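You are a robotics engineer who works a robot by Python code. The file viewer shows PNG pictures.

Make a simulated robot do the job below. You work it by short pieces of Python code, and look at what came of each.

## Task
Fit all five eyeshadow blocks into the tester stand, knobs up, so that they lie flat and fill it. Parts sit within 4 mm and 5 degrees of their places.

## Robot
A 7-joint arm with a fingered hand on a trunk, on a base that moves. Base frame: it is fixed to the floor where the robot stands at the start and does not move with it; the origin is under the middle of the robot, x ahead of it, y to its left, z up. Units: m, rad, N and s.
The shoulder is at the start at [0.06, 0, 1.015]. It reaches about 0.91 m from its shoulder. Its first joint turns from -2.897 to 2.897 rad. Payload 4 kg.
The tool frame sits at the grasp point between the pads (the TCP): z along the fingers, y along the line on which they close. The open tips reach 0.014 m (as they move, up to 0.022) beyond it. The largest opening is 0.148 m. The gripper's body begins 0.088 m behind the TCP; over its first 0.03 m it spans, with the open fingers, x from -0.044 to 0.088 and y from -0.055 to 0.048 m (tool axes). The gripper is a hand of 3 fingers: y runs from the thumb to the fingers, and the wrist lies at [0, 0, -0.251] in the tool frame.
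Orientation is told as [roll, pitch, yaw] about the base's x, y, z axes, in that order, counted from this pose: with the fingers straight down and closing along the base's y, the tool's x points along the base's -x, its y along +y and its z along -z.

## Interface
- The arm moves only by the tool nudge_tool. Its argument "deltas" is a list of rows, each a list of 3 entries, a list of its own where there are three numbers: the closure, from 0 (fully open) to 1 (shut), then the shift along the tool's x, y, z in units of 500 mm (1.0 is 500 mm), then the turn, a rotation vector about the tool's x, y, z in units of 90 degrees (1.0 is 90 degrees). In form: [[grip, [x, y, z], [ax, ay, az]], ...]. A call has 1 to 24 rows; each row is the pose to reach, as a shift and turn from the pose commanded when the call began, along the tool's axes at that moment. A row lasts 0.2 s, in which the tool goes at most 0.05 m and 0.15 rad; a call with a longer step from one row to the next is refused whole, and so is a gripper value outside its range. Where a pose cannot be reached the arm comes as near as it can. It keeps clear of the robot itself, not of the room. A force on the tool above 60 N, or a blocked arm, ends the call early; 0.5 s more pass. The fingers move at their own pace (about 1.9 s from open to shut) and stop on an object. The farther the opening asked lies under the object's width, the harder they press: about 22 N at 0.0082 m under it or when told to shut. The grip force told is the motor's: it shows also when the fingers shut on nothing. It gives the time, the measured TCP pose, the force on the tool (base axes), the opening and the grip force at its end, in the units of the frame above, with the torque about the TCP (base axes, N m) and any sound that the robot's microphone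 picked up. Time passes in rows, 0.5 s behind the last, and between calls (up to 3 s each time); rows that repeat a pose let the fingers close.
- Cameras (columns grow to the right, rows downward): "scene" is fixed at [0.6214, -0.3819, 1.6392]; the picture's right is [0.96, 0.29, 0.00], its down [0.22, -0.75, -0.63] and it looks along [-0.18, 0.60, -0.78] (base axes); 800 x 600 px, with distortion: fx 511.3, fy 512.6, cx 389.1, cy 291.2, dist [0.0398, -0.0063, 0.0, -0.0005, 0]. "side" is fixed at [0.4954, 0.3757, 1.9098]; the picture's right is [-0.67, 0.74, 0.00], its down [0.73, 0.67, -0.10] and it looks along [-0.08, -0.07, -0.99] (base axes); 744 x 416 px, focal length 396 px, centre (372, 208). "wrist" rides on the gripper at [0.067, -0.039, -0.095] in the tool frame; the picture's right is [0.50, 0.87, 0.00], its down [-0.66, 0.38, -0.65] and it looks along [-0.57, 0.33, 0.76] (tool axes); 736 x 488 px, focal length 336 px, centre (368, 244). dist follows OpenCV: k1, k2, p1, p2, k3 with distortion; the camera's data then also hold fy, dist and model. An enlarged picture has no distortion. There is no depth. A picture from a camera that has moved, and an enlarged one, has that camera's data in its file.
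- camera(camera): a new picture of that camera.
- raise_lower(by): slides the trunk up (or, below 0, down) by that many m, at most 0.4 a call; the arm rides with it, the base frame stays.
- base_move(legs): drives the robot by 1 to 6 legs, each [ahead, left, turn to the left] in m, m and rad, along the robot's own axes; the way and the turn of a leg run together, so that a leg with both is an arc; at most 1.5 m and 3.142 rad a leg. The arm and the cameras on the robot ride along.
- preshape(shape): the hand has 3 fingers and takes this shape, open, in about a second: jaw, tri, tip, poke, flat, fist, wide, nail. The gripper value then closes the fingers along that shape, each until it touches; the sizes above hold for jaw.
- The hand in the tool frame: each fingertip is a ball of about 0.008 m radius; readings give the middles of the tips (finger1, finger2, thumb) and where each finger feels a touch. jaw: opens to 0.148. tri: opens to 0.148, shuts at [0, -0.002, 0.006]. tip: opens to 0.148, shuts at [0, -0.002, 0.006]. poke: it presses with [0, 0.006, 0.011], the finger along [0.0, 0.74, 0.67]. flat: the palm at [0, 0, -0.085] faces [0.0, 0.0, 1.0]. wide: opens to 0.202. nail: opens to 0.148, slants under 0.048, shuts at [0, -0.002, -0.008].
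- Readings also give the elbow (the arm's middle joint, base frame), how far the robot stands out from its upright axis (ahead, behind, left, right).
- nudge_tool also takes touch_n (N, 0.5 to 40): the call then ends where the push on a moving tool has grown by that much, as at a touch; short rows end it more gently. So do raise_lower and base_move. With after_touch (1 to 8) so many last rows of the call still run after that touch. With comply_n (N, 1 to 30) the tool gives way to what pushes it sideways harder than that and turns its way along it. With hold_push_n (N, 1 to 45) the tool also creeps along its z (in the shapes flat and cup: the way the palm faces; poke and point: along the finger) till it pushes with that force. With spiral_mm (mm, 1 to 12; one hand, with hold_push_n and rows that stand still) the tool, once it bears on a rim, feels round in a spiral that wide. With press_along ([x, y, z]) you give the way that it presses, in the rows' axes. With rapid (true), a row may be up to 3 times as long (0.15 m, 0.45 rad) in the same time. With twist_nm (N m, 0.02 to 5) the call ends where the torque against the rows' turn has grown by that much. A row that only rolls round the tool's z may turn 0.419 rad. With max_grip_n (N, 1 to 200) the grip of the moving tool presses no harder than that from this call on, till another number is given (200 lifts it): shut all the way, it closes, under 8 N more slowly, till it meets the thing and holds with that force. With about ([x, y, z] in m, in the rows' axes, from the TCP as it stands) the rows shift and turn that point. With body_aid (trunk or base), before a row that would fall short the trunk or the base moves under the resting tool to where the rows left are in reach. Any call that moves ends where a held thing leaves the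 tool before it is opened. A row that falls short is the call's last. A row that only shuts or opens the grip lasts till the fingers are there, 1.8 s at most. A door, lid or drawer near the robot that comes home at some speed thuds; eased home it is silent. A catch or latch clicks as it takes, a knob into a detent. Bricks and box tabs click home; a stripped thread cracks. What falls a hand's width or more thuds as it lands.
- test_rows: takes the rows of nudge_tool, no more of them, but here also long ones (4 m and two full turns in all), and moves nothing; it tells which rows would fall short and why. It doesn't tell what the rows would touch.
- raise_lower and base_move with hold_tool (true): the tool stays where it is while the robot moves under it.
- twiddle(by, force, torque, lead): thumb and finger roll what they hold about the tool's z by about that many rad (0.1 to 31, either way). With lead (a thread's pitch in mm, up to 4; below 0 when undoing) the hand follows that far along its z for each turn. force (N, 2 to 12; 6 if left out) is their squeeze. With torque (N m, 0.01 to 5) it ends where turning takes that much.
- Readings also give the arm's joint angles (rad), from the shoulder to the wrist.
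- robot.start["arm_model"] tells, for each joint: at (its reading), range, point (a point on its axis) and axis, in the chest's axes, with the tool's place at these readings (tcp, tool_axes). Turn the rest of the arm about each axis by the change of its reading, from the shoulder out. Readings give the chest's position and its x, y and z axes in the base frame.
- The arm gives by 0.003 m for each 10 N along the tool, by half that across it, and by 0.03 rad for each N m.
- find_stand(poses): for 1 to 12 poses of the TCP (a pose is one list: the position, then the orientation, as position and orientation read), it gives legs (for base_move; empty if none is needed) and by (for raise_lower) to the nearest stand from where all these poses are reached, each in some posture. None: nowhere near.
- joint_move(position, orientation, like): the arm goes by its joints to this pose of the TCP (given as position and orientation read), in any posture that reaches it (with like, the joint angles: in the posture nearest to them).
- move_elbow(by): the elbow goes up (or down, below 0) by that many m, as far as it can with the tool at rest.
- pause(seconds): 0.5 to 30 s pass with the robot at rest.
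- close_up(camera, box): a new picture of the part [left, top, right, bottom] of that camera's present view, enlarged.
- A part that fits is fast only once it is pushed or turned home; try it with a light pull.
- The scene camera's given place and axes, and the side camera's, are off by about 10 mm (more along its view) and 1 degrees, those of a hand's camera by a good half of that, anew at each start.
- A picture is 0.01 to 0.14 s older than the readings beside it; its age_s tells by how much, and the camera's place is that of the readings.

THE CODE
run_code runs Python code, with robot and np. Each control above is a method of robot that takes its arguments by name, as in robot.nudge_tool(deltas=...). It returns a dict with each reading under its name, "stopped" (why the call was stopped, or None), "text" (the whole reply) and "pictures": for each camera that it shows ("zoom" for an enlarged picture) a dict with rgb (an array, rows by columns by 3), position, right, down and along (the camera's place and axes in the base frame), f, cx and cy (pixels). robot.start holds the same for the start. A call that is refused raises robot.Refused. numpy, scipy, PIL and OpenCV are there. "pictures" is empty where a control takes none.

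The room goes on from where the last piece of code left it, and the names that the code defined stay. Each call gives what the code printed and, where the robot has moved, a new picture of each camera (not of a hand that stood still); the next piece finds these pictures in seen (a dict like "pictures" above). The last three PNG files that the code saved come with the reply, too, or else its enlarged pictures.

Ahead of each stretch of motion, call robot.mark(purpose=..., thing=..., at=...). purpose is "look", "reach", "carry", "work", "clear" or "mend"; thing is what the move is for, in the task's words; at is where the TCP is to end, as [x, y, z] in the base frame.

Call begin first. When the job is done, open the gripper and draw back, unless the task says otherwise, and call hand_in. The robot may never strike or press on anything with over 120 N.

Request:
begin()

```text
The code runs in /workdir/runs/start0.
clock: 0.0
position: [0.4315, -0.0229, 1.0493]
orientation: [-0.001, -0.001, -0.001]
contact_force: [-0.5, 0.1, -0.6]
torque: [0.0, -0.02, -0.01]
opening: 0.1478
grasp_force: 0.1
shape: jaw
fingertips: [[0.0714, 0.0413, 0.0061], [-0.0711, 0.0411, 0.0068], [0.0001, -0.0828, 0.0059]]
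joint angles: [0.082, 0.042, 0.021, 1.794, -0.002, 1.306, -1.632]
elbow: [0.1089, -0.0042, 1.3461]
trunk travel left (down, up): [-0.45, 0.14]
robot x, y, heading: [0.0017, 0.0011, 0.001]
stands out: [0.514, 0.285, 0.339, 0.261]
chest position: [0.0004, 0.0008, 1.0141]
chest axes: [[1.0, 0.0, 0.0], [0.0, 1.0, -0.0001], [0.0, 0.0001, 1.0]]
at 0 s; pictures: scene, wrist, side
```

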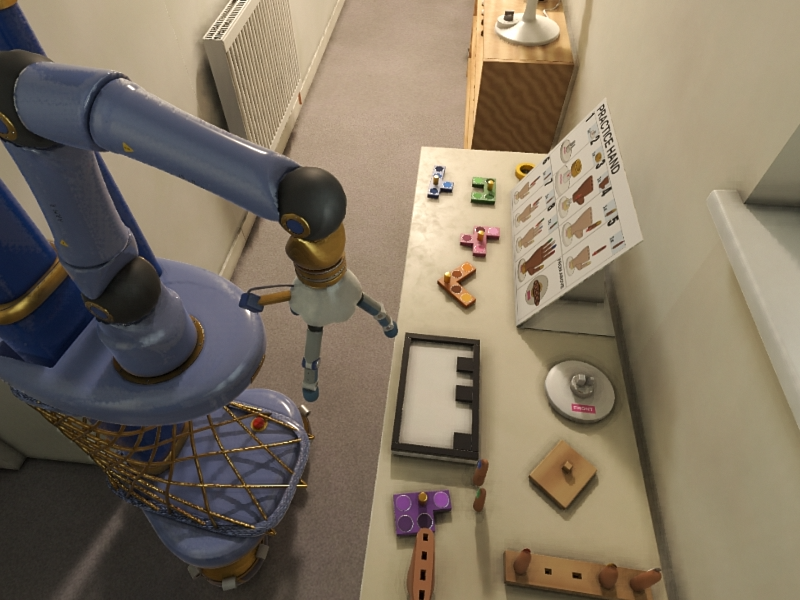

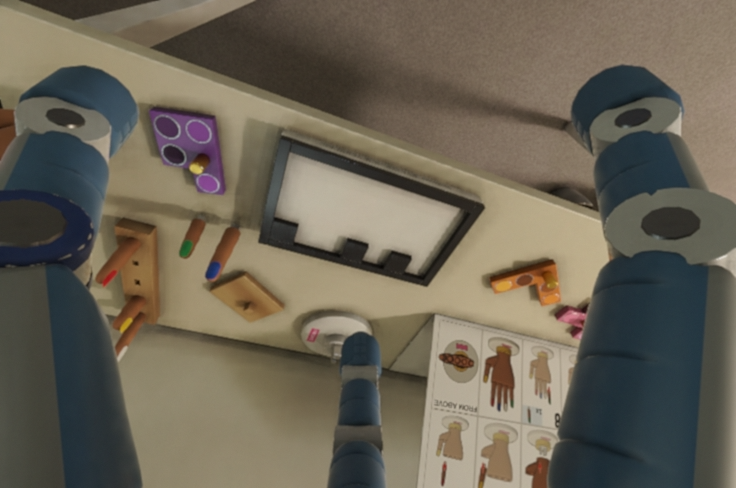

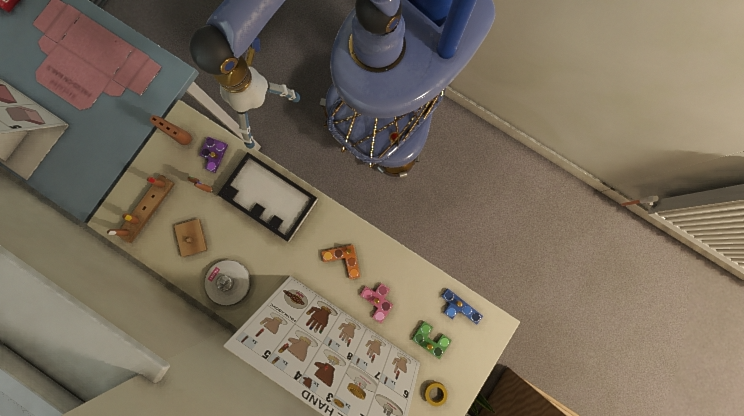

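```python
import numpy as np, cv2
from PIL import Image
print(robot.start.keys())
print(robot.start['arm_model'])
for k,v in robot.start['pictures'].items():
    print(k,{a:b for a,b in v.items() if a!='rgb'})
Z={}
def zoom(cam,box,name):
    r=robot.close_up(camera=cam,box=box)
    p=r['pictures']['zoom']; Z[name]=p
    Image.fromarray(p['rgb']).save(name+'.png')
    print(name,p['rgb'].shape,{a:b for a,b in p.items() if a!='rgb'})
    return p
zoom('scene',[370,320,510,470],'s_stand')
zoom('scene',[405,150,545,320],'s_blocks')
zoom('scene',[380,470,480,550],'s_purple')
```

```text
dict_keys(['stopped', 'text', 'clock', 'position', 'orientation', 'contact_force', 'torque', 'opening', 'grasp_force', 'shape', 'fingertips', 'joint angles', 'elbow', 'trunk travel left (down, up)', 'robot x, y, heading', 'stands out', 'chest position', 'chest axes', 'pictures', 'arm_model'])
{'at': [0.08203, 0.04154, 0.02112, 1.79472, -0.00087, 1.30533, -1.63153], 'range': [[-2.86234, 2.86234], [-1.46608, 2.05949], [-2.56563, 2.56563], [0.03491, 2.56563], [-2.86234, 2.86234], [-2.00713, 2.00713], [-3.00197, 3.00197]], 'point': [[0.06, -0.0001, -0.1617], [0.06, -0.0001, 0.0002], [0.0641, -0.0004, 0.1011], [0.1103, -0.0034, 0.335], [0.2195, -0.0101, 0.3431], [0.4313, -0.023, 0.2854], [0.4314, -0.023, 0.2154]], 'axis': [[0.0, 0.0001, -1.0], [0.082, 0.9966, 0.0001], [0.0413, -0.0035, 0.9991], [0.0609, 0.9981, 0.0009], [0.9632, -0.0585, -0.2623], [0.0607, 0.9982, 0.0], [0.0001, 0.0, -1.0]], 'slides': [False, False, False, False, False, False, False], 'tcp': [0.4314, -0.023, 0.0347], 'tool_axes': [[-1.0, 0.0, -0.0001], [0.0, 1.0, 0.0], [0.0001, 0.0, -1.0]]}
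scene {'position': array([ 0.6214, -0.3819,  1.6392]), 'right': array([0.9581, 0.2866, 0.    ]), 'down': array([ 0.2231, -0.7459, -0.6275]), 'along': array([-0.1798,  0.6012, -0.7786]), 'f': 511.3, 'cx': 389.1, 'cy': 291.2, 'fy': 512.6, 'dist': array([ 0.0398, -0.0063,  0.    , -0.0005,  0.    ]), 'model': 'radial', 'age_s': 0.044}
wrist {'position': array([ 0.3652, -0.063 ,  1.1453]), 'right': array([-4.996e-01,  8.662e-01,  7.000e-04]), 'down': array([0.6557, 0.3777, 0.6538]), 'along': array([ 0.5661,  0.3271, -0.7566]), 'f': 336.2, 'cx': 368.0, 'cy': 244.0, 'age_s': 0.037}
side {'position': array([0.4954, 0.3757, 1.9098]), 'right': array([-0.6745,  0.7383,  0.    ]), 'down': array([ 0.7343,  0.6708, -0.1036]), 'along': array([-0.0765, -0.0699, -0.9946]), 'f': 395.7, 'cx': 372.0, 'cy': 208.0, 'age_s': 0.037}
s_stand (602, 800, 3) {'position': array([ 0.6214, -0.3819,  1.6392]), 'right': array([0.9581, 0.2866, 0.    ]), 'down': array([ 0.2231, -0.7459, -0.6275]), 'along': array([-0.1798,  0.6012, -0.7786]), 'f': 2066.6, 'cx': 194.8, 'cy': -116.0, 'age_s': 0.044}
s_blocks (602, 800, 3) {'position': array([ 0.6214, -0.3819,  1.6392]), 'right': array([0.9581, 0.2866, 0.    ]), 'down': array([ 0.2231, -0.7459, -0.6275]), 'along': array([-0.1798,  0.6012, -0.7786]), 'f': 1819.0, 'cx': 95.3, 'cy': 499.4, 'age_s': 0.044}
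s_purple (602, 800, 3) {'position': array([ 0.6214, -0.3819,  1.6392]), 'right': array([0.9581, 0.2866, 0.    ]), 'down': array([ 0.2231, -0.7459, -0.6275]), 'along': array([-0.1798,  0.6012, -0.7786]), 'f': 3924.3, 'cx': 87.5, 'cy': -1361.4, 'age_s': 0.044}
at 0 s; pictures: s_stand.png, s_blocks.png, s_purple.png
```

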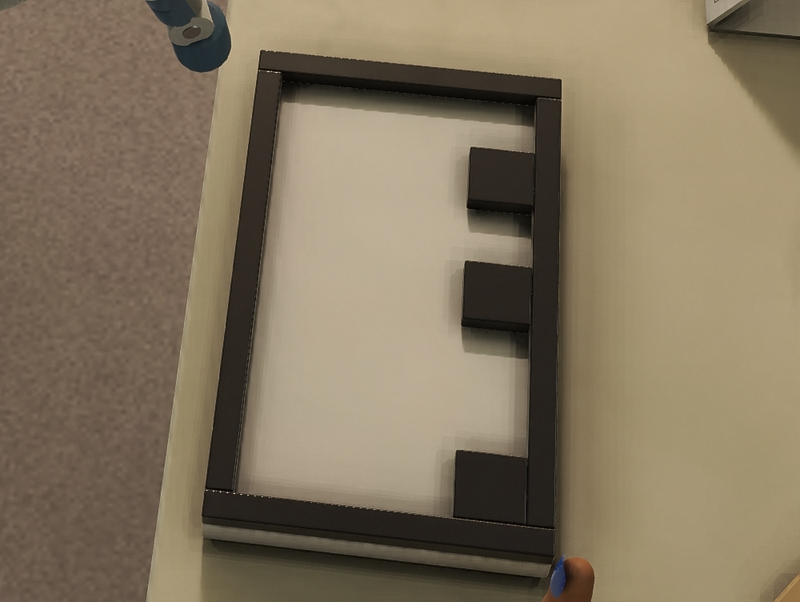

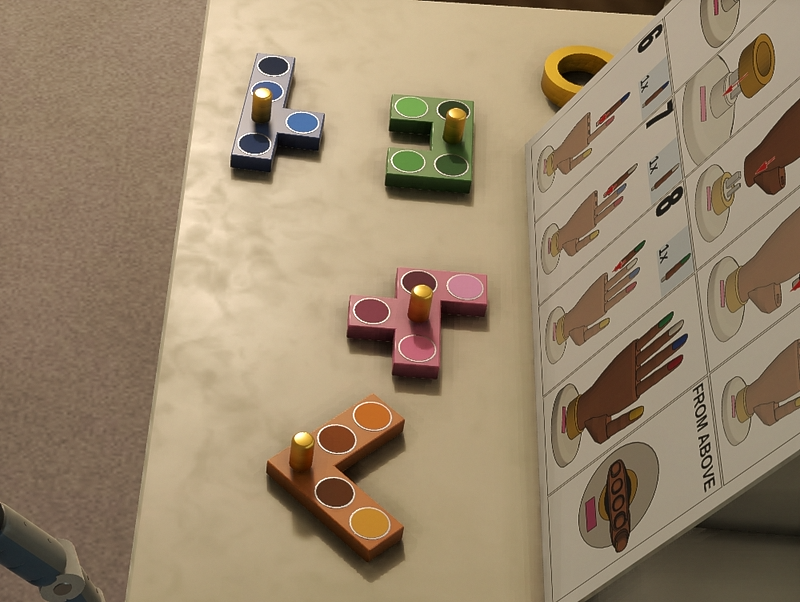

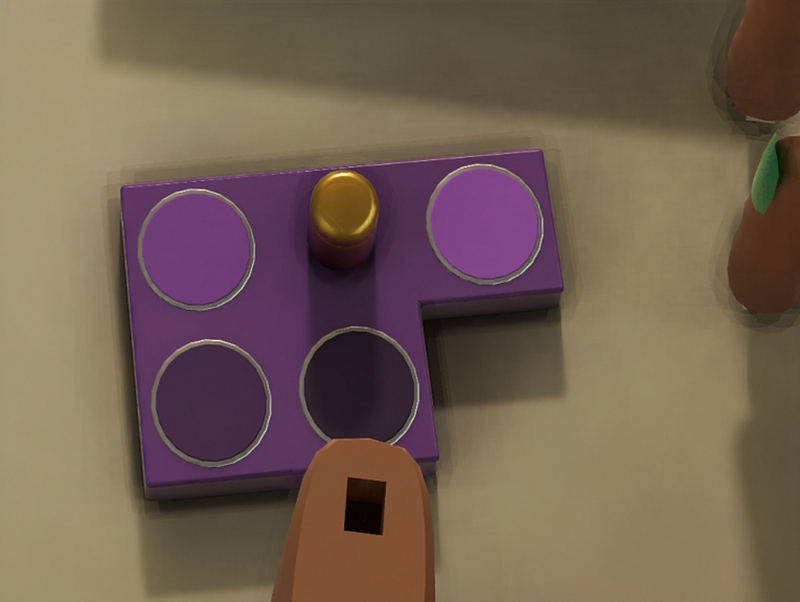

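```python
zoom('side',[190,130,330,250],'d_stand')
zoom('side',[310,230,500,370],'d_blocks')
zoom('wrist',[240,110,500,300],'w_stand')
```

```text
d_stand (416, 744, 3) {'position': array([0.4954, 0.3757, 1.9098]), 'right': array([-0.6745,  0.7383,  0.    ]), 'down': array([ 0.7343,  0.6708, -0.1036]), 'along': array([-0.0765, -0.0699, -0.9946]), 'f': 1371.8, 'cx': 760.3, 'cy': 270.4, 'age_s': 0.037}
d_blocks (416, 744, 3) {'position': array([0.4954, 0.3757, 1.9098]), 'right': array([-0.6745,  0.7383,  0.    ]), 'down': array([ 0.7343,  0.6708, -0.1036]), 'along': array([-0.0765, -0.0699, -0.9946]), 'f': 1175.8, 'cx': 273.9, 'cy': -65.4, 'age_s': 0.037}
w_stand (488, 736, 3) {'position': array([ 0.3652, -0.063 ,  1.1453]), 'right': array([-4.996e-01,  8.662e-01,  7.000e-04]), 'down': array([0.6557, 0.3777, 0.6538]), 'along': array([ 0.5661,  0.3271, -0.7566]), 'f': 863.4, 'cx': 362.9, 'cy': 344.2, 'age_s': 0.037}
at 0 s; pictures: d_stand.png, d_blocks.png, w_stand.png
```

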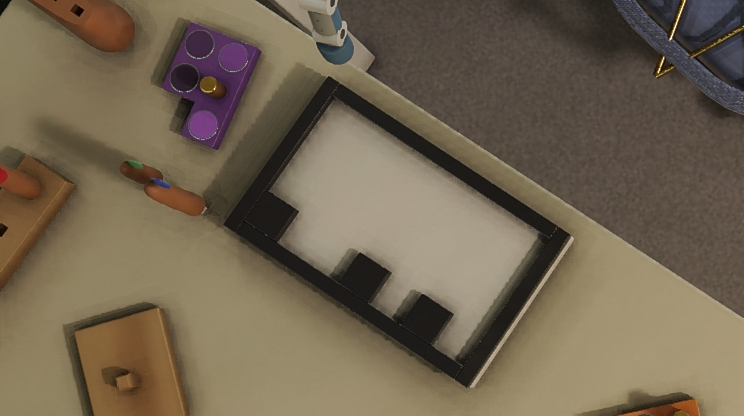

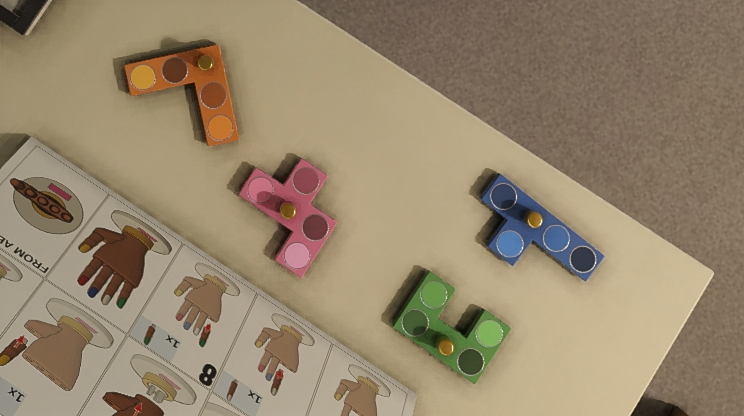

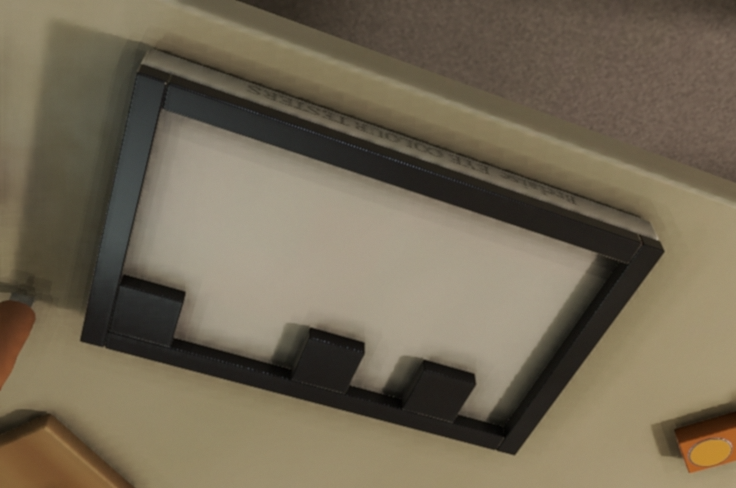

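```python
zoom('scene',[375,325,505,420],'s_st1')
zoom('scene',[375,385,505,480],'s_st2')
zoom('side',[205,145,330,245],'d_st')
```

```text
s_st1 (602, 800, 3) {'position': array([ 0.6214, -0.3819,  1.6392]), 'right': array([0.9581, 0.2866, 0.    ]), 'down': array([ 0.2231, -0.7459, -0.6275]), 'along': array([-0.1798,  0.6012, -0.7786]), 'f': 3153.4, 'cx': 86.6, 'cy': -198.3, 'age_s': 0.044}
s_st2 (602, 800, 3) {'position': array([ 0.6214, -0.3819,  1.6392]), 'right': array([0.9581, 0.2866, 0.    ]), 'down': array([ 0.2231, -0.7459, -0.6275]), 'along': array([-0.1798,  0.6012, -0.7786]), 'f': 3155.4, 'cx': 86.6, 'cy': -565.1, 'age_s': 0.044}
d_st (416, 744, 3) {'position': array([0.4954, 0.3757, 1.9098]), 'right': array([-0.6745,  0.7383,  0.    ]), 'down': array([ 0.7343,  0.6708, -0.1036]), 'along': array([-0.0765, -0.0699, -0.9946]), 'f': 1646.2, 'cx': 806.7, 'cy': 262.1, 'age_s': 0.037}
at 0 s; pictures: s_st1.png, s_st2.png, d_st.png
```

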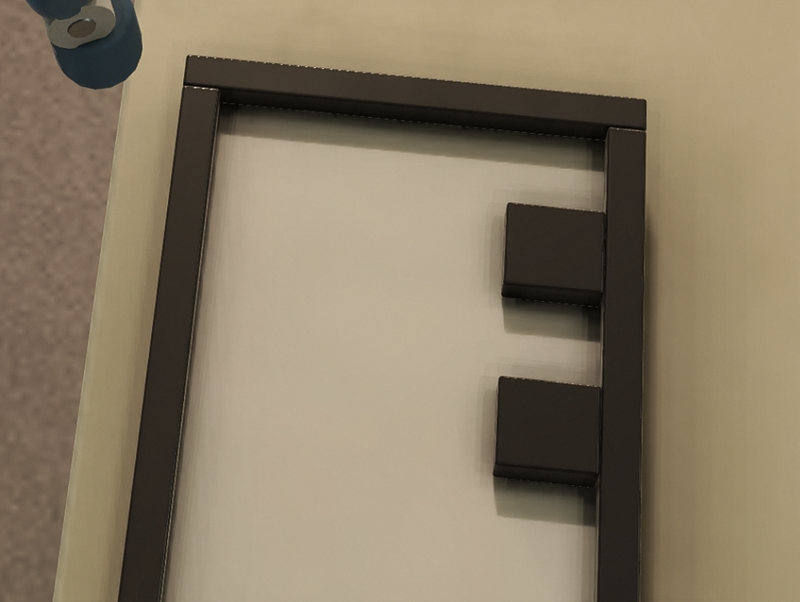

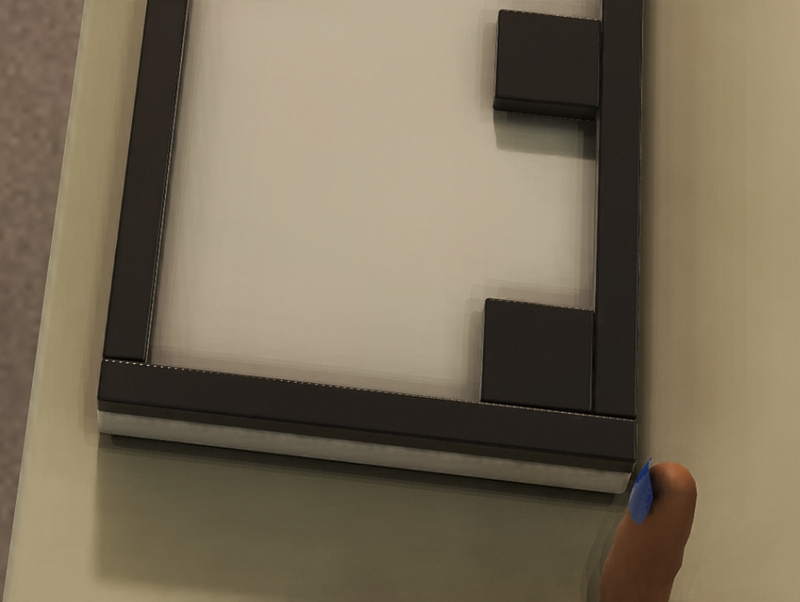

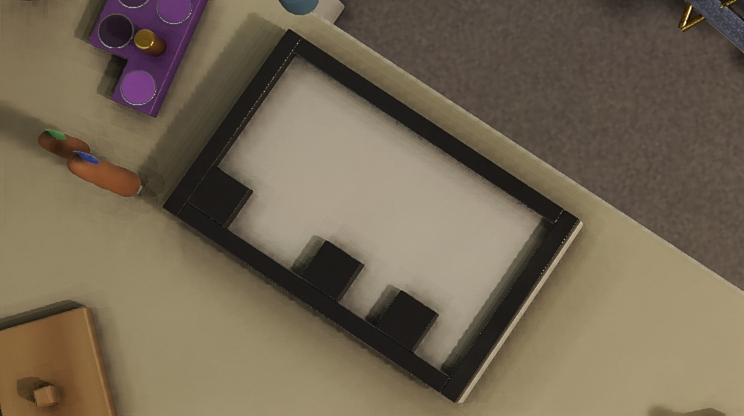

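```python
zoom('scene',[405,150,525,220],'s_b1')
zoom('scene',[420,220,540,315],'s_b2')
zoom('wrist',[130,90,260,210],'w_p')
```

```text
s_b1 (602, 800, 3) {'position': array([ 0.6214, -0.3819,  1.6392]), 'right': array([0.9581, 0.2866, 0.    ]), 'down': array([ 0.2231, -0.7459, -0.6275]), 'along': array([-0.1798,  0.6012, -0.7786]), 'f': 3418.4, 'cx': -106.1, 'cy': 1006.7, 'age_s': 0.044}
s_b2 (602, 800, 3) {'position': array([ 0.6214, -0.3819,  1.6392]), 'right': array([0.9581, 0.2866, 0.    ]), 'down': array([ 0.2231, -0.7459, -0.6275]), 'along': array([-0.1798,  0.6012, -0.7786]), 'f': 3249.9, 'cx': -176.5, 'cy': 450.9, 'age_s': 0.044}
w_p (488, 736, 3) {'position': array([ 0.3652, -0.063 ,  1.1453]), 'right': array([-4.996e-01,  8.662e-01,  7.000e-04]), 'down': array([0.6557, 0.3777, 0.6538]), 'along': array([ 0.5661,  0.3271, -0.7566]), 'f': 1367.1, 'cx': 1071.5, 'cy': 626.3, 'age_s': 0.037}
at 0 s; pictures: s_b1.png, s_b2.png, w_p.png
```

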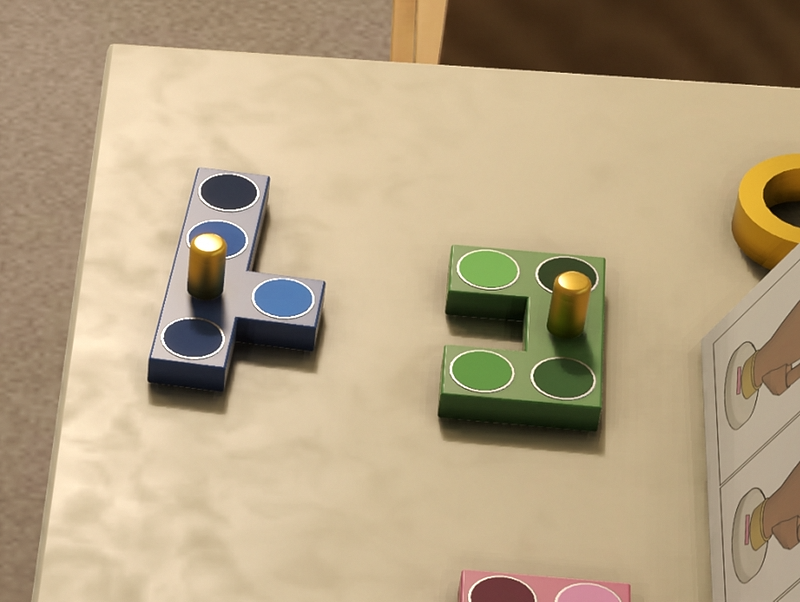

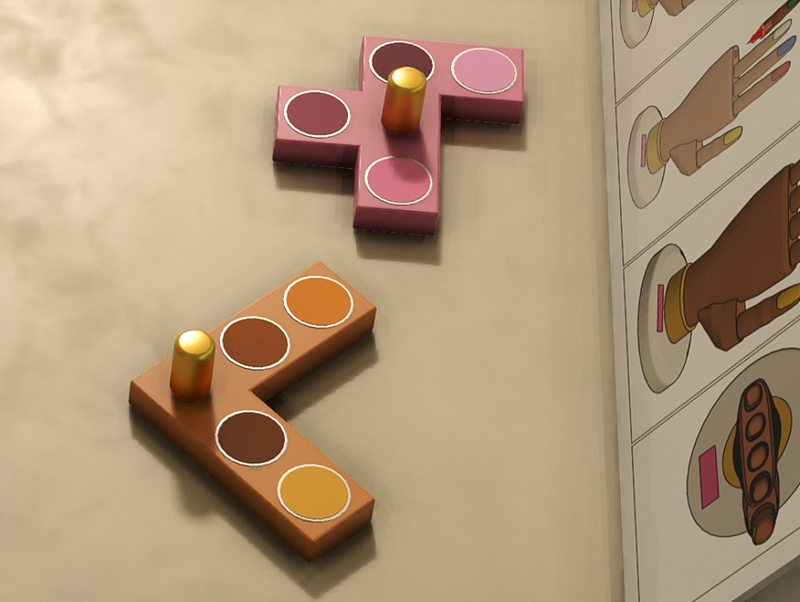

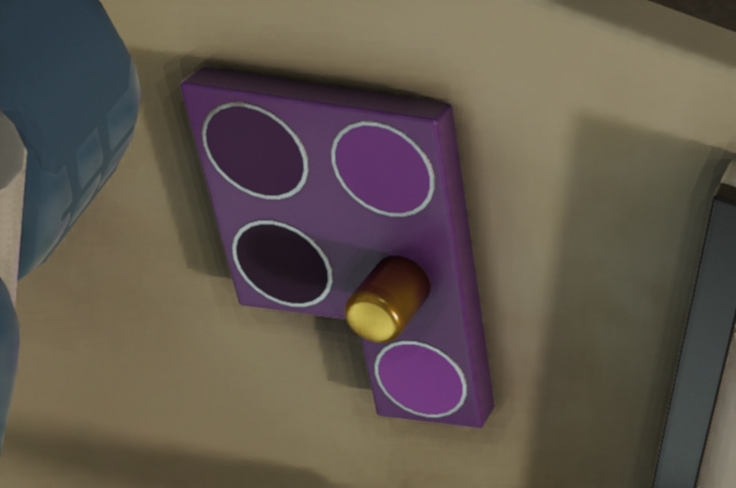

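```python
zoom('side',[300,238,424,326],'d_b1')
zoom('side',[385,283,509,365],'d_b2')
zoom('side',[145,110,269,190],'d_p')
```

```text
d_b1 (416, 744, 3) {'position': array([0.4954, 0.3757, 1.9098]), 'right': array([-0.6745,  0.7383,  0.    ]), 'down': array([ 0.7343,  0.6708, -0.1036]), 'along': array([-0.0765, -0.0699, -0.9946]), 'f': 1870.7, 'cx': 419.3, 'cy': -141.8, 'age_s': 0.037}
d_b2 (416, 744, 3) {'position': array([0.4954, 0.3757, 1.9098]), 'right': array([-0.6745,  0.7383,  0.    ]), 'down': array([ 0.7343,  0.6708, -0.1036]), 'along': array([-0.0765, -0.0699, -0.9946]), 'f': 2007.5, 'cx': -8.5, 'cy': -380.5, 'age_s': 0.037}
d_p (416, 744, 3) {'position': array([0.4954, 0.3757, 1.9098]), 'right': array([-0.6745,  0.7383,  0.    ]), 'down': array([ 0.7343,  0.6708, -0.1036]), 'along': array([-0.0765, -0.0699, -0.9946]), 'f': 2057.7, 'cx': 1230.0, 'cy': 509.6, 'age_s': 0.037}
at 0 s; pictures: d_b1.png, d_b2.png, d_p.png
```

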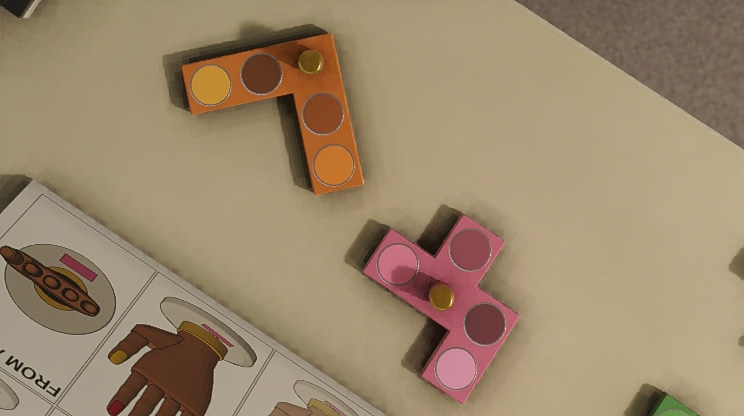

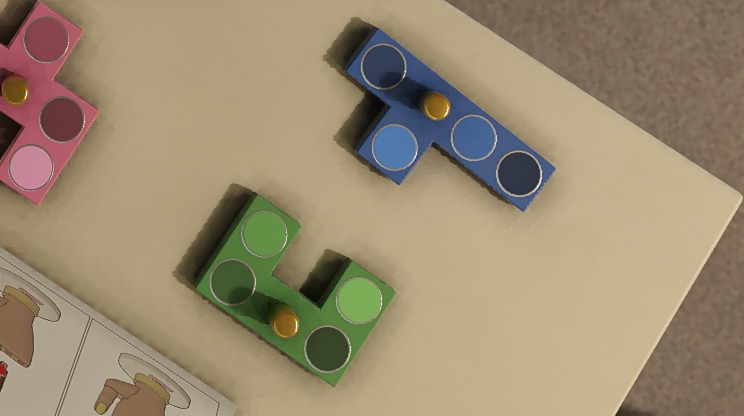

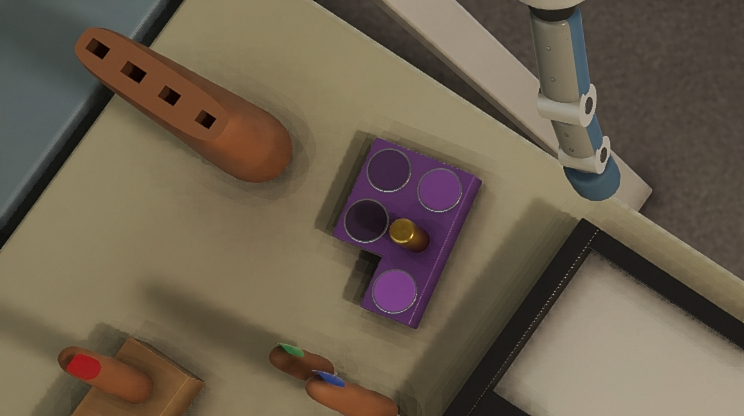

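```python
from scipy.optimize import least_squares
from scipy.spatial.transform import Rotation as Rot
PIECES={'P':[(0,0),(-1,0),(1,0),(-1,-1),(0,-1)],
'Y':[(0,0),(0,-1),(0,1),(0,2),(1,0)],
'U':[(0,0),(0,1),(0,-1),(-1,1),(-1,-1)],
'F':[(0,0),(0,1),(1,1),(-1,0),(0,-1)],
'V':[(0,0),(1,0),(2,0),(0,1),(0,2)]}
BL=[(3,0),(3,3),(3,5)]
free={(i,j) for i in range(4) for j in range(7)}-set(BL)
def rotc(c,k):
    x,y=c
    for _ in range(k): x,y=-y,x
    return x,y
sols=[]
def solve(fr,left,acc):
    if not left: sols.append(dict(acc)); return
    t=min(fr)
    for n in left:
        for k in range(4):
            cs=[rotc(c,k) for c in PIECES[n]]
            for c in cs:
                o=(t[0]-c[0],t[1]-c[1])
                s={(a+o[0],b+o[1]) for a,b in cs}
                if s<=fr: solve(fr-s,[m for m in left if m!=n],acc+[(n,(o,k))])
solve(free,list(PIECES),[])
for s in sols:
    print(s)
    g=[['#']*4 for _ in range(7)]
    for n,(o,k) in s.items():
        for c in PIECES[n]:
            a,b=rotc(c,k); g[b+o[1]][a+o[0]]=n if c==(0,0) else n.lower()
    print('\n'.join(' '.join(r) for r in g[::-1]))
def ray(p,uv):
    d=p['along']+p['right']*(uv[0]-p['cx'])/p['f']+p['down']*(uv[1]-p['cy'])/p['f']
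    return p['position'],d/np.linalg.norm(d)
def tri(obs):
    A=np.zeros((3,3));b=np.zeros(3)
    for n,uv in obs:
        o,d=ray(Z[n],uv);M=np.eye(3)-np.outer(d,d);A+=M;b+=M@o
    X=np.linalg.solve(A,b)
    return X.round(4),[round(float(np.linalg.norm(np.cross(X-ray(Z[n],uv)[0],ray(Z[n],uv)[1]))),4) for n,uv in obs]
print(tri([('s_st1',(187,55)),('d_st',(580,219)),('w_stand',(663,251))]))
print(tri([('s_st1',(647,99)),('d_st',(457,402)),('w_stand',(515,455))]))
print(tri([('s_st2',(99,399)),('d_st',(289,29)),('w_stand',(138,72))]))
print(tri([('s_st2',(636,458)),('d_st',(163,207)),('w_stand',(81,341))]))
print(tri([('s_purple',(197,249)),('d_p',(439,190)),('w_p',(383,169))]))
print(tri([('s_purple',(485,224)),('d_p',(394,291)),('w_p',(421,379))]))
print(tri([('s_b2',(314,492)),('d_b1',(210,85))]))
print(tri([('s_b2',(318,301)),('d_b1',(334,164))]))
print(tri([('s_b1',(228,191)),('d_b2',(519,173))]))
print(tri([('s_b1',(193,338)),('d_b2',(383,66))]))
```

```text
{'V': ((0, 0), 0), 'Y': ((0, 4), 0), 'U': ((2, 1), 3), 'F': ((2, 3), 0), 'P': ((2, 6), 0)}
y p P p
y p p #
Y y f f
y f F #
v u f u
v u U u
V v v #
(array([0.4918, 0.167 , 0.8174]), [0.0028, 0.0006, 0.0024])
(array([0.6347, 0.1902, 0.8201]), [0.0033, 0.0016, 0.0021])
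(array([ 0.5305, -0.067 ,  0.8202]), [0.001, 0.0011, 0.002])
(array([ 0.6722, -0.043 ,  0.8243]), [0.0017, 0.0019, 0.0019])
(array([ 0.572 , -0.1409,  0.8095]), [0.0017, 0.0018, 0.0032])
(array([ 0.628 , -0.1191,  0.8102]), [0.0015, 0.0019, 0.0027])
(array([0.5896, 0.2968, 0.7993]), [0.0028, 0.0028])
(array([0.5744, 0.382 , 0.7967]), [0.0028, 0.0028])
(array([0.4356, 0.7147, 0.7853]), [0.0035, 0.0035])
(array([0.4431, 0.6214, 0.7875]), [0.003, 0.003])
at 0 s; pictures: none, as the robot has not moved
```

```python
SOL=sols[0]
def R2(a): return np.array([[np.cos(a),-np.sin(a)],[np.sin(a),np.cos(a)]])
def camkey(n): return {'s':'scene','d':'side','w':'wrist'}[n[0]]
def proj(p,X,dc=np.zeros(6)):
    # dc: shift (cam axes), rotation (cam axes)
    Rc=np.stack([p['right'],p['down'],p['along']],1)
    U,_,Vt=np.linalg.svd(Rc);Rc=U@Vt
    o=p['position']+Rc@dc[:3]
    Rc=Rc@Rot.from_rotvec(dc[3:6]).as_matrix()
    q=(np.atleast_2d(X)-o)@Rc
    return np.stack([p['cx']+p['f']*q[:,0]/q[:,2],p['cy']+p['f']*q[:,1]/q[:,2]],1)
ringobs={
's_purple':[('P',(-1,0),(197,249)),('P',(1,0),(485,224)),('P',(-1,-1),(211,403)),('P',(0,-1),(359,388))],
'd_p':[('P',(-1,0),(439,190)),('P',(1,0),(394,291)),('P',(-1,-1),(388,170)),('P',(0,-1),(366,220))],
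'w_p':[('P',(-1,0),(383,169)),('P',(1,0),(421,379)),('P',(-1,-1),(255,150)),('P',(0,-1),(282,263))],
's_b2':[('V',(2,0),(314,492)),('V',(1,0),(251,437)),('V',(0,1),(255,342)),('V',(0,2),(318,301)),('F',(0,1),(401,63)),('F',(1,1),(484,70)),('F',(-1,0),(317,113)),('F',(0,-1),(398,180))],
'd_b1':[('V',(2,0),(210,85)),('V',(1,0),(261,74)),('V',(0,1),(323,114)),('V',(0,2),(334,164)),('F',(0,1),(485,323)),('F',(1,1),(456,368)),('F',(-1,0),(470,249)),('F',(0,-1),(398,264))],
's_b1':[('Y',(0,2),(228,191)),('Y',(0,1),(217,239)),('Y',(0,-1),(193,338)),('Y',(1,0),(283,298)),('U',(-1,1),(488,269)),('U',(0,1),(567,275)),('U',(-1,-1),(482,370)),('U',(0,-1),(563,378))],
'd_b2':[('Y',(0,2),(519,173)),('Y',(0,1),(473,137)),('Y',(0,-1),(383,66)),('Y',(1,0),(394,147)),('U',(-1,1),(359,300)),('U',(0,1),(327,349)),('U',(-1,-1),(264,234)),('U',(0,-1),(233,282))]}
stobs=[('s_st1',(-1,1),(187,55)),('d_st',(-1,1),(580,219)),('w_stand',(-1,1),(663,251)),
('s_st1',(1,1),(647,99)),('d_st',(1,1),(457,402)),('w_stand',(1,1),(515,455)),
('s_st2',(-1,-1),(99,399)),('d_st',(-1,-1),(289,29)),('w_stand',(-1,-1),(138,72)),
('s_st2',(1,-1),(636,458)),('d_st',(1,-1),(163,207)),('w_stand',(1,-1),(81,341))]
G=dict(c=.03,zb=.81,sx=.582,sy=.062,sa=.165,zs=.82,ow=.072,ol=.118,
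 Px=.6,Py=-.13,Pa=.37,Vx=.54,Vy=.33,Va=-.6,Fx=.56,Fy=.46,Fa=.2,Ux=.57,Uy=.64,Ua=.2,Yx=.44,Yy=.65,Ya=.08)
for cn in ['scene','side','wrist']:
    for i in range(6): G[cn+str(i)]=0.
def dcam(G,cn): return np.array([G[cn+str(i)] for i in range(6)])
def prior(G):
    r=[]
    for cn in ['scene','side']: r+=list(dcam(G,cn)/np.array([.006,.006,.012,.01,.01,.01]))
    r+=list(dcam(G,'wrist')/np.array([.0035,.0035,.006,.006,.006,.006]))
    return r
def fit(G,keys,fun,**kw):
    def f(x):
        H=dict(G);H.update(zip(keys,x));return np.asarray(fun(H))
    s=least_squares(f,[G[k] for k in keys],x_scale=0.001,**kw)
    H=dict(G);H.update(zip(keys,s.x))
    C=np.linalg.pinv(s.jac.T@s.jac)
    return H,dict(zip(keys,np.sqrt(np.diag(C)))),s
def res0(G):
    r=[]
    for n,l in ringobs.items():
        for pn,c,uv in l:
            xy=np.array([G[pn+'x'],G[pn+'y']])+R2(G[pn+'a'])@np.array(c)*G['c']
            r+=list(proj(Z[n],[*xy,G['zb']],dcam(G,camkey(n)))[0]-uv)
    for n,c,uv in stobs:
        xy=np.array([G['sx'],G['sy']])+R2(G['sa'])@(np.array(c)*[G['ow'],G['ol']])
        r+=list((proj(Z[n],[*xy,G['zs']],dcam(G,camkey(n)))[0]-uv)/1.5)
    return r+prior(G)
G,sd,s=fit(G,list(G),res0)
for k in G: print(k,round(G[k],4),round(sd[k],4))
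print(np.round(s.fun,1))
```

```text
c 0.03 0.0003
zb 0.814 0.006
sx 0.5784 0.0041
sy 0.0609 0.0033
sa 0.1641 0.0047
zs 0.8275 0.0059
ow 0.072 0.0008
ol 0.1169 0.0012
Px 0.596 0.0041
Py -0.1293 0.0036
Pa 0.3689 0.0052
Vx 0.5362 0.0043
Vy 0.3276 0.0047
Va -0.6104 0.0062
Fx 0.5824 0.0049
Fy 0.4714 0.0059
Fa 0.155 0.0068
Ux 0.5751 0.0053
Uy 0.6535 0.0076
Ua 0.1388 0.0065
Yx 0.4396 0.005
Yy 0.6383 0.0075
Ya 0.077 0.0063
scene0 0.0006 0.004
scene1 -0.0011 0.0036
scene2 -0.0144 0.0072
scene3 0.0071 0.0018
scene4 -0.0028 0.0036
scene5 0.0084 0.004
side0 -0.0019 0.0048
side1 -0.0017 0.005
side2 0.0073 0.0083
side3 0.0049 0.0045
side4 0.0006 0.0038
side5 -0.0028 0.0046
wrist0 0.0013 0.003
wrist1 -0.0001 0.0032
wrist2 0.0021 0.0044
wrist3 -0.001 0.0042
wrist4 0.0015 0.0043
wrist5 -0.0 0.0039
[-0.6  0.  -0.  -0.5  0.4 -0.6  0.3  1.1  0.2 -0.5  0.1 -0.1  0.4 -0.2
 -0.1  0.2 -0.1 -0.2 -0.9 -0.3  0.5  0.4  0.3  0.1  0.2 -0.   0.2  0.3
 -0.3  0.   0.1 -0.2  0.3  0.1 -0.4  0.1 -0.5  0.3  0.1 -0.2  0.4 -0.1
  0.2 -0.4 -0.1 -0.6 -0.2  0.8  0.1  0.4 -0.   0.2  0.3  0.1 -0.4 -0.1
  0.2  0.6 -0.2 -0.   0.  -0.2  0.2 -0.3  0.1 -0.5  0.   0.4  0.   0.2
  0.3 -0.4 -0.3 -0.1  0.3  0.1 -0.1 -0.   0.1 -0.1 -0.   0.2  0.4 -0.3
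  0.2 -0.3 -0.5 -0.2  0.  -0.2 -0.5  0.2  0.6 -0.3 -1.3 -0.1 -1.   0.5
 -0.3  0.   0.2 -0.8 -0.2  0.2  0.3  0.1  0.3  1.1  0.   0.7 -0.1 -0.1
  0.1 -0.2 -1.2  0.7 -0.3  0.8 -0.3 -0.3  0.6  0.5  0.1 -0.3  0.4 -0.
  0.4 -0.2  0.3 -0. ]
at 0 s; pictures: none, as the robot has not moved
```

```python
def rayc(p,uv,dc):
    Rc=np.stack([p['right'],p['down'],p['along']],1)
    U,_,Vt=np.linalg.svd(Rc);Rc=U@Vt
    o=p['position']+Rc@dc[:3]
    Rc=Rc@Rot.from_rotvec(dc[3:6]).as_matrix()
    d=Rc@np.array([(uv[0]-p['cx'])/p['f'],(uv[1]-p['cy'])/p['f'],1]);return o,d/np.linalg.norm(d)
def onz(n,uv,z):
    o,d=rayc(Z[n],uv,dcam(G,camkey(n)));return o+d*(z-o[2])/d[2]
def loc(pn,X): return (R2(-G[pn+'a'])@(X[:2]-[G[pn+'x'],G[pn+'y']])*1000).round(1)
for uv in [(121,186),(543,150),(564,289),(421,303),(438,459),(145,486)]: print('P',loc('P',onz('s_purple',uv,G['zb'])))
for uv in [(187,55),(647,99),(220,89),(608,127)]: print('S',loc('s',onz('s_st1',uv,G['zs'])))
for uv in [(507,203),(605,212),(502,282),(499,376),(600,386),(494,463)]: print('B',loc('s',onz('s_st1',uv,G['zs'])))
for uv in [(146,362),(592,413),(485,298),(594,309),(481,401)]: print('S',loc('s',onz('s_st2',uv,G['zs'])))
def vert(n,uv0,z0,uv1):
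    X=onz(n,uv0,z0); zs=np.linspace(z0-.05,z0+.05,2001)
    P=proj(Z[n],np.c_[np.tile(X[:2],(len(zs),1)),zs],dcam(G,camkey(n)))
    e=np.linalg.norm(P-uv1,axis=1);return round((zs[e.argmin()]-z0)*1000,1),e.min().round(1)
print('thick',vert('s_b1',(149,358),G['zb'],(148,382)),vert('s_b2',(354,206),G['zb'],(353,229)),vert('w_p',(436,123),G['zb'],(451,104)))
print('wall',vert('s_st1',(502,282),G['zs'],(501,297)),vert('s_st2',(99,399),G['zs'],(98,410)),vert('s_st2',(99,399),G['zs'],(98,433)))
def big(n,box,k=4,name=None,gam=1):
    im=Z[n]['rgb'][box[1]:box[3],box[0]:box[2]]
    im=(255*(im/255.)**gam).astype(np.uint8)
    im=cv2.resize(im,None,fx=k,fy=k,interpolation=cv2.INTER_CUBIC)
    Image.fromarray(im).save((name or n+'_big')+'.png')
big('s_st1',(440,80,680,320),4,gam=.5)
big('s_st2',(440,270,680,510),4,gam=.5)
big('s_b2',(260,20,540,250),4)
```

```text
P [-44.4  14. ]
P [44.3 13.8]
P [ 44.2 -14.3]
P [ 14.7 -14.5]
P [ 14.  -44.5]
P [-44.8 -44.5]
S [-72.  116.7]
S [ 72.6 116.9]
S [-60.4 105.1]
S [ 60.7 105. ]
B [30.6 73.6]
B [60.3 73.9]
B [30.1 45.7]
B [30.5 13.8]
B [59.9 14. ]
B [ 30.2 -14.6]
S [ -60.5 -105.4]
S [  60.  -105.4]
S [ 30.1 -76.1]
S [ 59.9 -75.8]
S [  30.3 -105.6]
thick (np.float64(-11.6), np.float64(0.6)) (np.float64(-11.6), np.float64(2.9)) (np.float64(-11.7), np.float64(1.9))
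wall (np.float64(-8.6), np.float64(1.7)) (np.float64(-7.6), np.float64(1.1)) (np.float64(-23.6), np.float64(1.4))
at 0 s; pictures: s_st1_big.png, s_st2_big.png, s_b2_big.png
```

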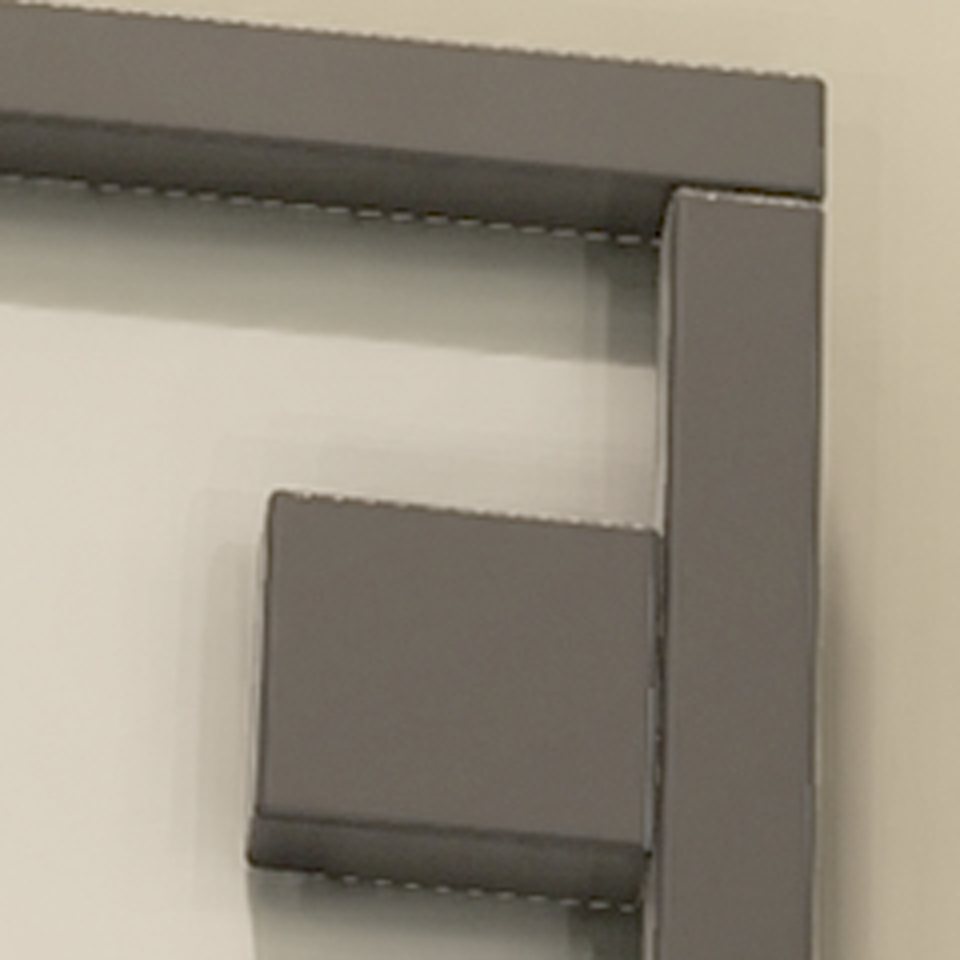

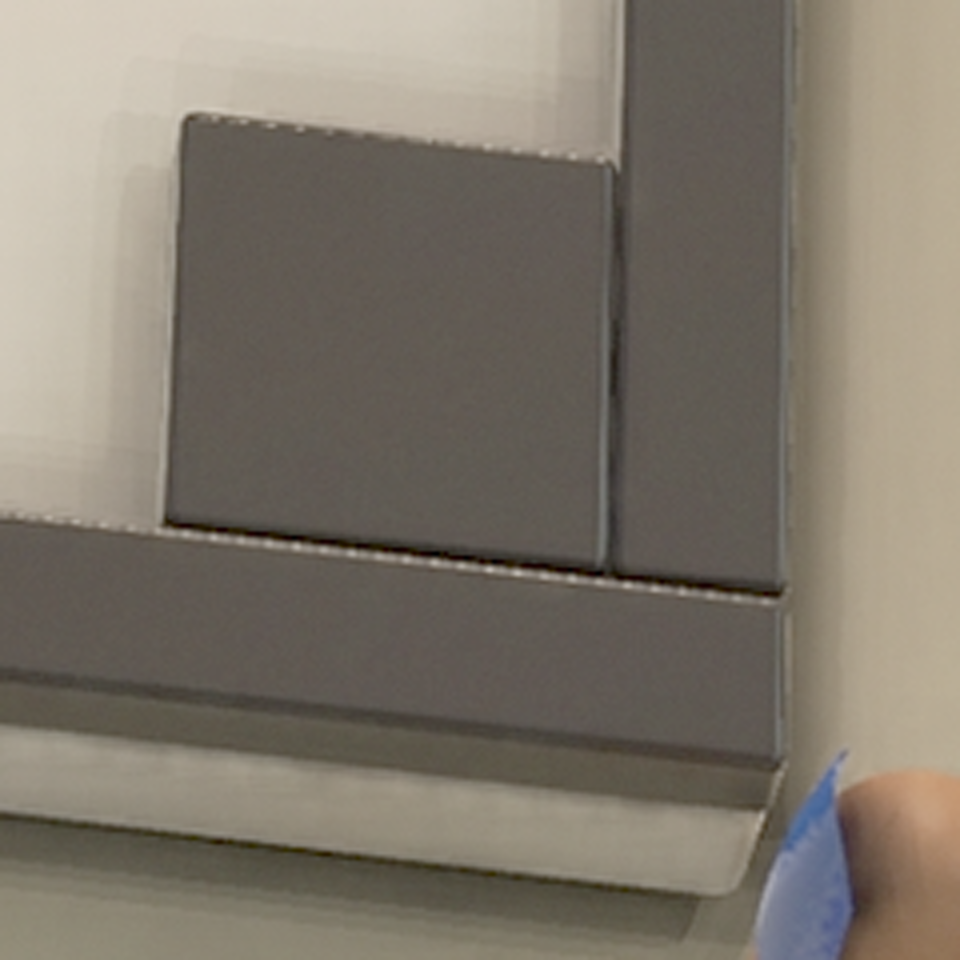

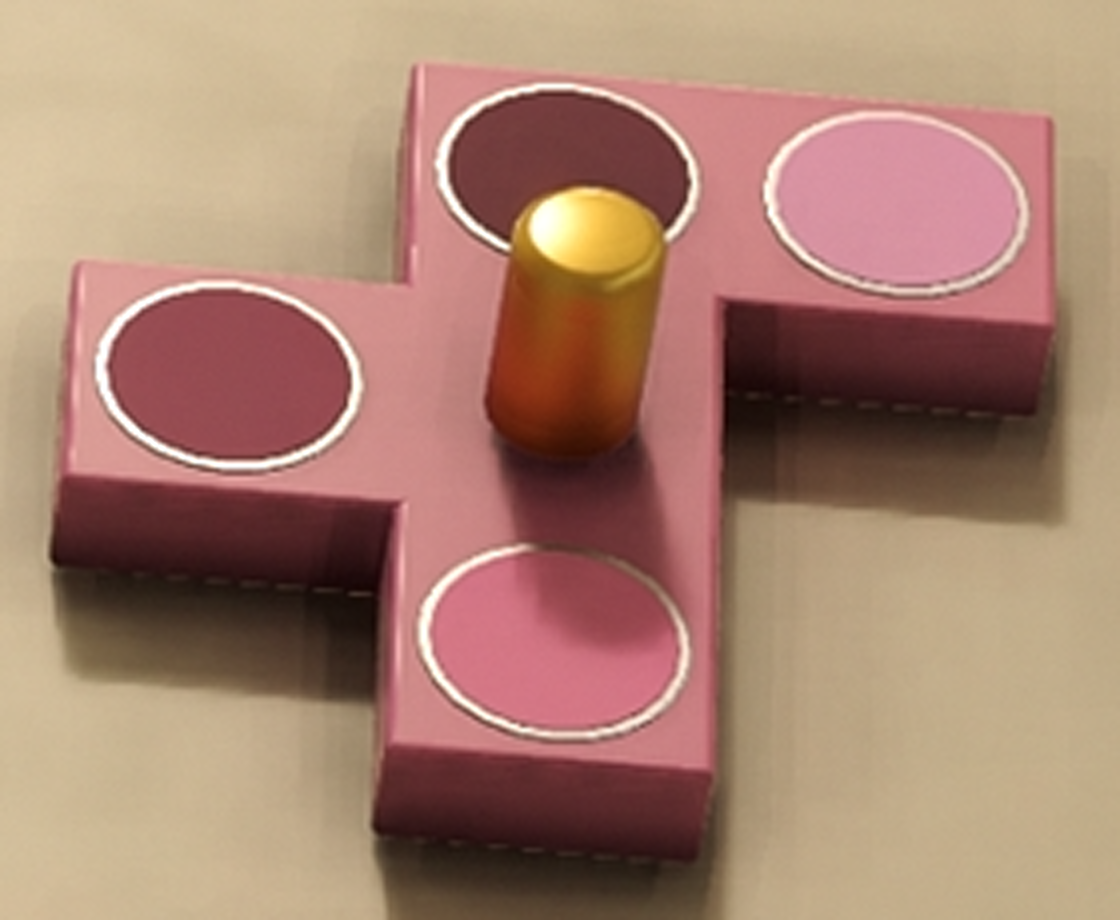

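```python
def tric(obs):
    A=np.zeros((3,3));b=np.zeros(3);L=[]
    for n,uv in obs:
        o,d=rayc(Z[n],uv,dcam(G,camkey(n)));M=np.eye(3)-np.outer(d,d);A+=M;b+=M@o;L.append((o,d))
    X=np.linalg.solve(A,b)
    return X.round(4),[round(float(np.linalg.norm(np.cross(X-o,d))),4) for o,d in L]
Z['s0']=robot.start['pictures']['scene'];Z['d0']=robot.start['pictures']['side'];Z['w0']=robot.start['pictures']['wrist']
print('knob P',tric([('s_purple',(344,205)),('d_p',(402,231)),('w_p',(372,318))]))
print('knob F',tric([('s_b2',(407,78)),('d_b1',(441,297))]))
print('knob V',tric([('s_b2',(194,343)),('d_b1',(310,62))]))
print('palm hole',tric([('s_purple',(365,506)),('d_p',(205,119))]))
print('palm far',tric([('s0',(422,595)),('d_p',(97,48))]))
print('palm foot',onz('d_p',(255,145),.802))
print('blue finger',tric([('s_st2',(665,470)),('d_p',(315,385))]))
print('green finger',tric([('s_purple',(785,150)),('d_p',(278,355))]))
print('card',onz('s0',(516,326),.802),onz('s0',(512,193),.802),tric([('s0',(643,238)),('d0',(224,346))]), tric([('s0',(516,326)),('d0',(289,276))]))
print('table edge',onz('s0',(421,147),.802),onz('s0',(360,598),.802),onz('d0',(519,321),.802),onz('d0',(180,99),.802))
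print('base front',onz('d0',(322,102),.15),onz('d0',(400,176),.1),onz('d0',(360,165),.25),onz('d0',(330,130),.25))
def knob_target(pn):
    o,k=SOL[pn]
    xy=np.array([G['sx'],G['sy']])+R2(G['sa'])@(np.array([o[0]-1.5,o[1]-3])*G['c'])
    a=G['sa']+k*np.pi/2
    return xy,(a-G[pn+'a']+np.pi)%(2*np.pi)-np.pi
poses=[]
for pn in 'PVFUY':
    xy,da=knob_target(pn);print(pn,xy.round(4),round(da,3))
    poses+=[[G[pn+'x'],G[pn+'y'],.83,0,0,-da/2],[*xy,.85,0,0,da/2]]
print(robot.find_stand(poses=[[float(v) for v in p] for p in poses])['text'])
print(robot.find_stand(poses=[[float(v) for v in p] for p in poses[2:]])['text'])
```

```text
knob P (array([ 0.5959, -0.1293,  0.8344]), [0.0002, 0.0002, 0.0002])
knob F (array([0.5822, 0.4705, 0.836 ]), [0.0001, 0.0001])
knob V (array([0.536 , 0.3275, 0.8351]), [0.0001, 0.0001])
palm hole (array([ 0.6143, -0.2034,  0.9136]), [0.0001, 0.0001])
palm far (array([ 0.6267, -0.2723,  0.9079]), [0.0008, 0.0008])
palm foot [ 0.61939588 -0.23777327  0.802     ]
blue finger (array([ 0.6724, -0.0743,  0.9015]), [0.0008, 0.0008])
green finger (array([ 0.6779, -0.1094,  0.8783]), [0.0013, 0.0013])
card [0.69552305 0.2583931  0.802     ] [0.63153966 0.66980358 0.802     ] (array([0.8424, 0.281 , 1.0702]), [0.0023, 0.0023]) (array([0.6958, 0.2522, 0.8105]), [0.001, 0.001])
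table edge [0.36160634 0.79724128 0.802     ] [ 0.5431324  -0.28417963  0.802     ] [0.36302935 0.79466758 0.802     ] [ 0.54747236 -0.32949941  0.802     ]
base front [ 0.14780241 -0.2556395   0.15      ] [0.15169137 0.23537123 0.1       ] [0.26012289 0.0897146  0.25      ] [ 0.23495085 -0.10897977  0.25      ]
P [0.5785 0.1521] -0.205
V [ 0.5487 -0.0353] 0.775
F [0.5932 0.0633] 0.009
U [0.603  0.0041] -1.545
Y [0.5291 0.0831] 0.087
legs: [[0.225, 0.225, 0.0]]
by: 0.0
legs: [[0.225, 0.225, 0.0]]
by: 0.0
at 0 s; pictures: scene, wrist, side
```

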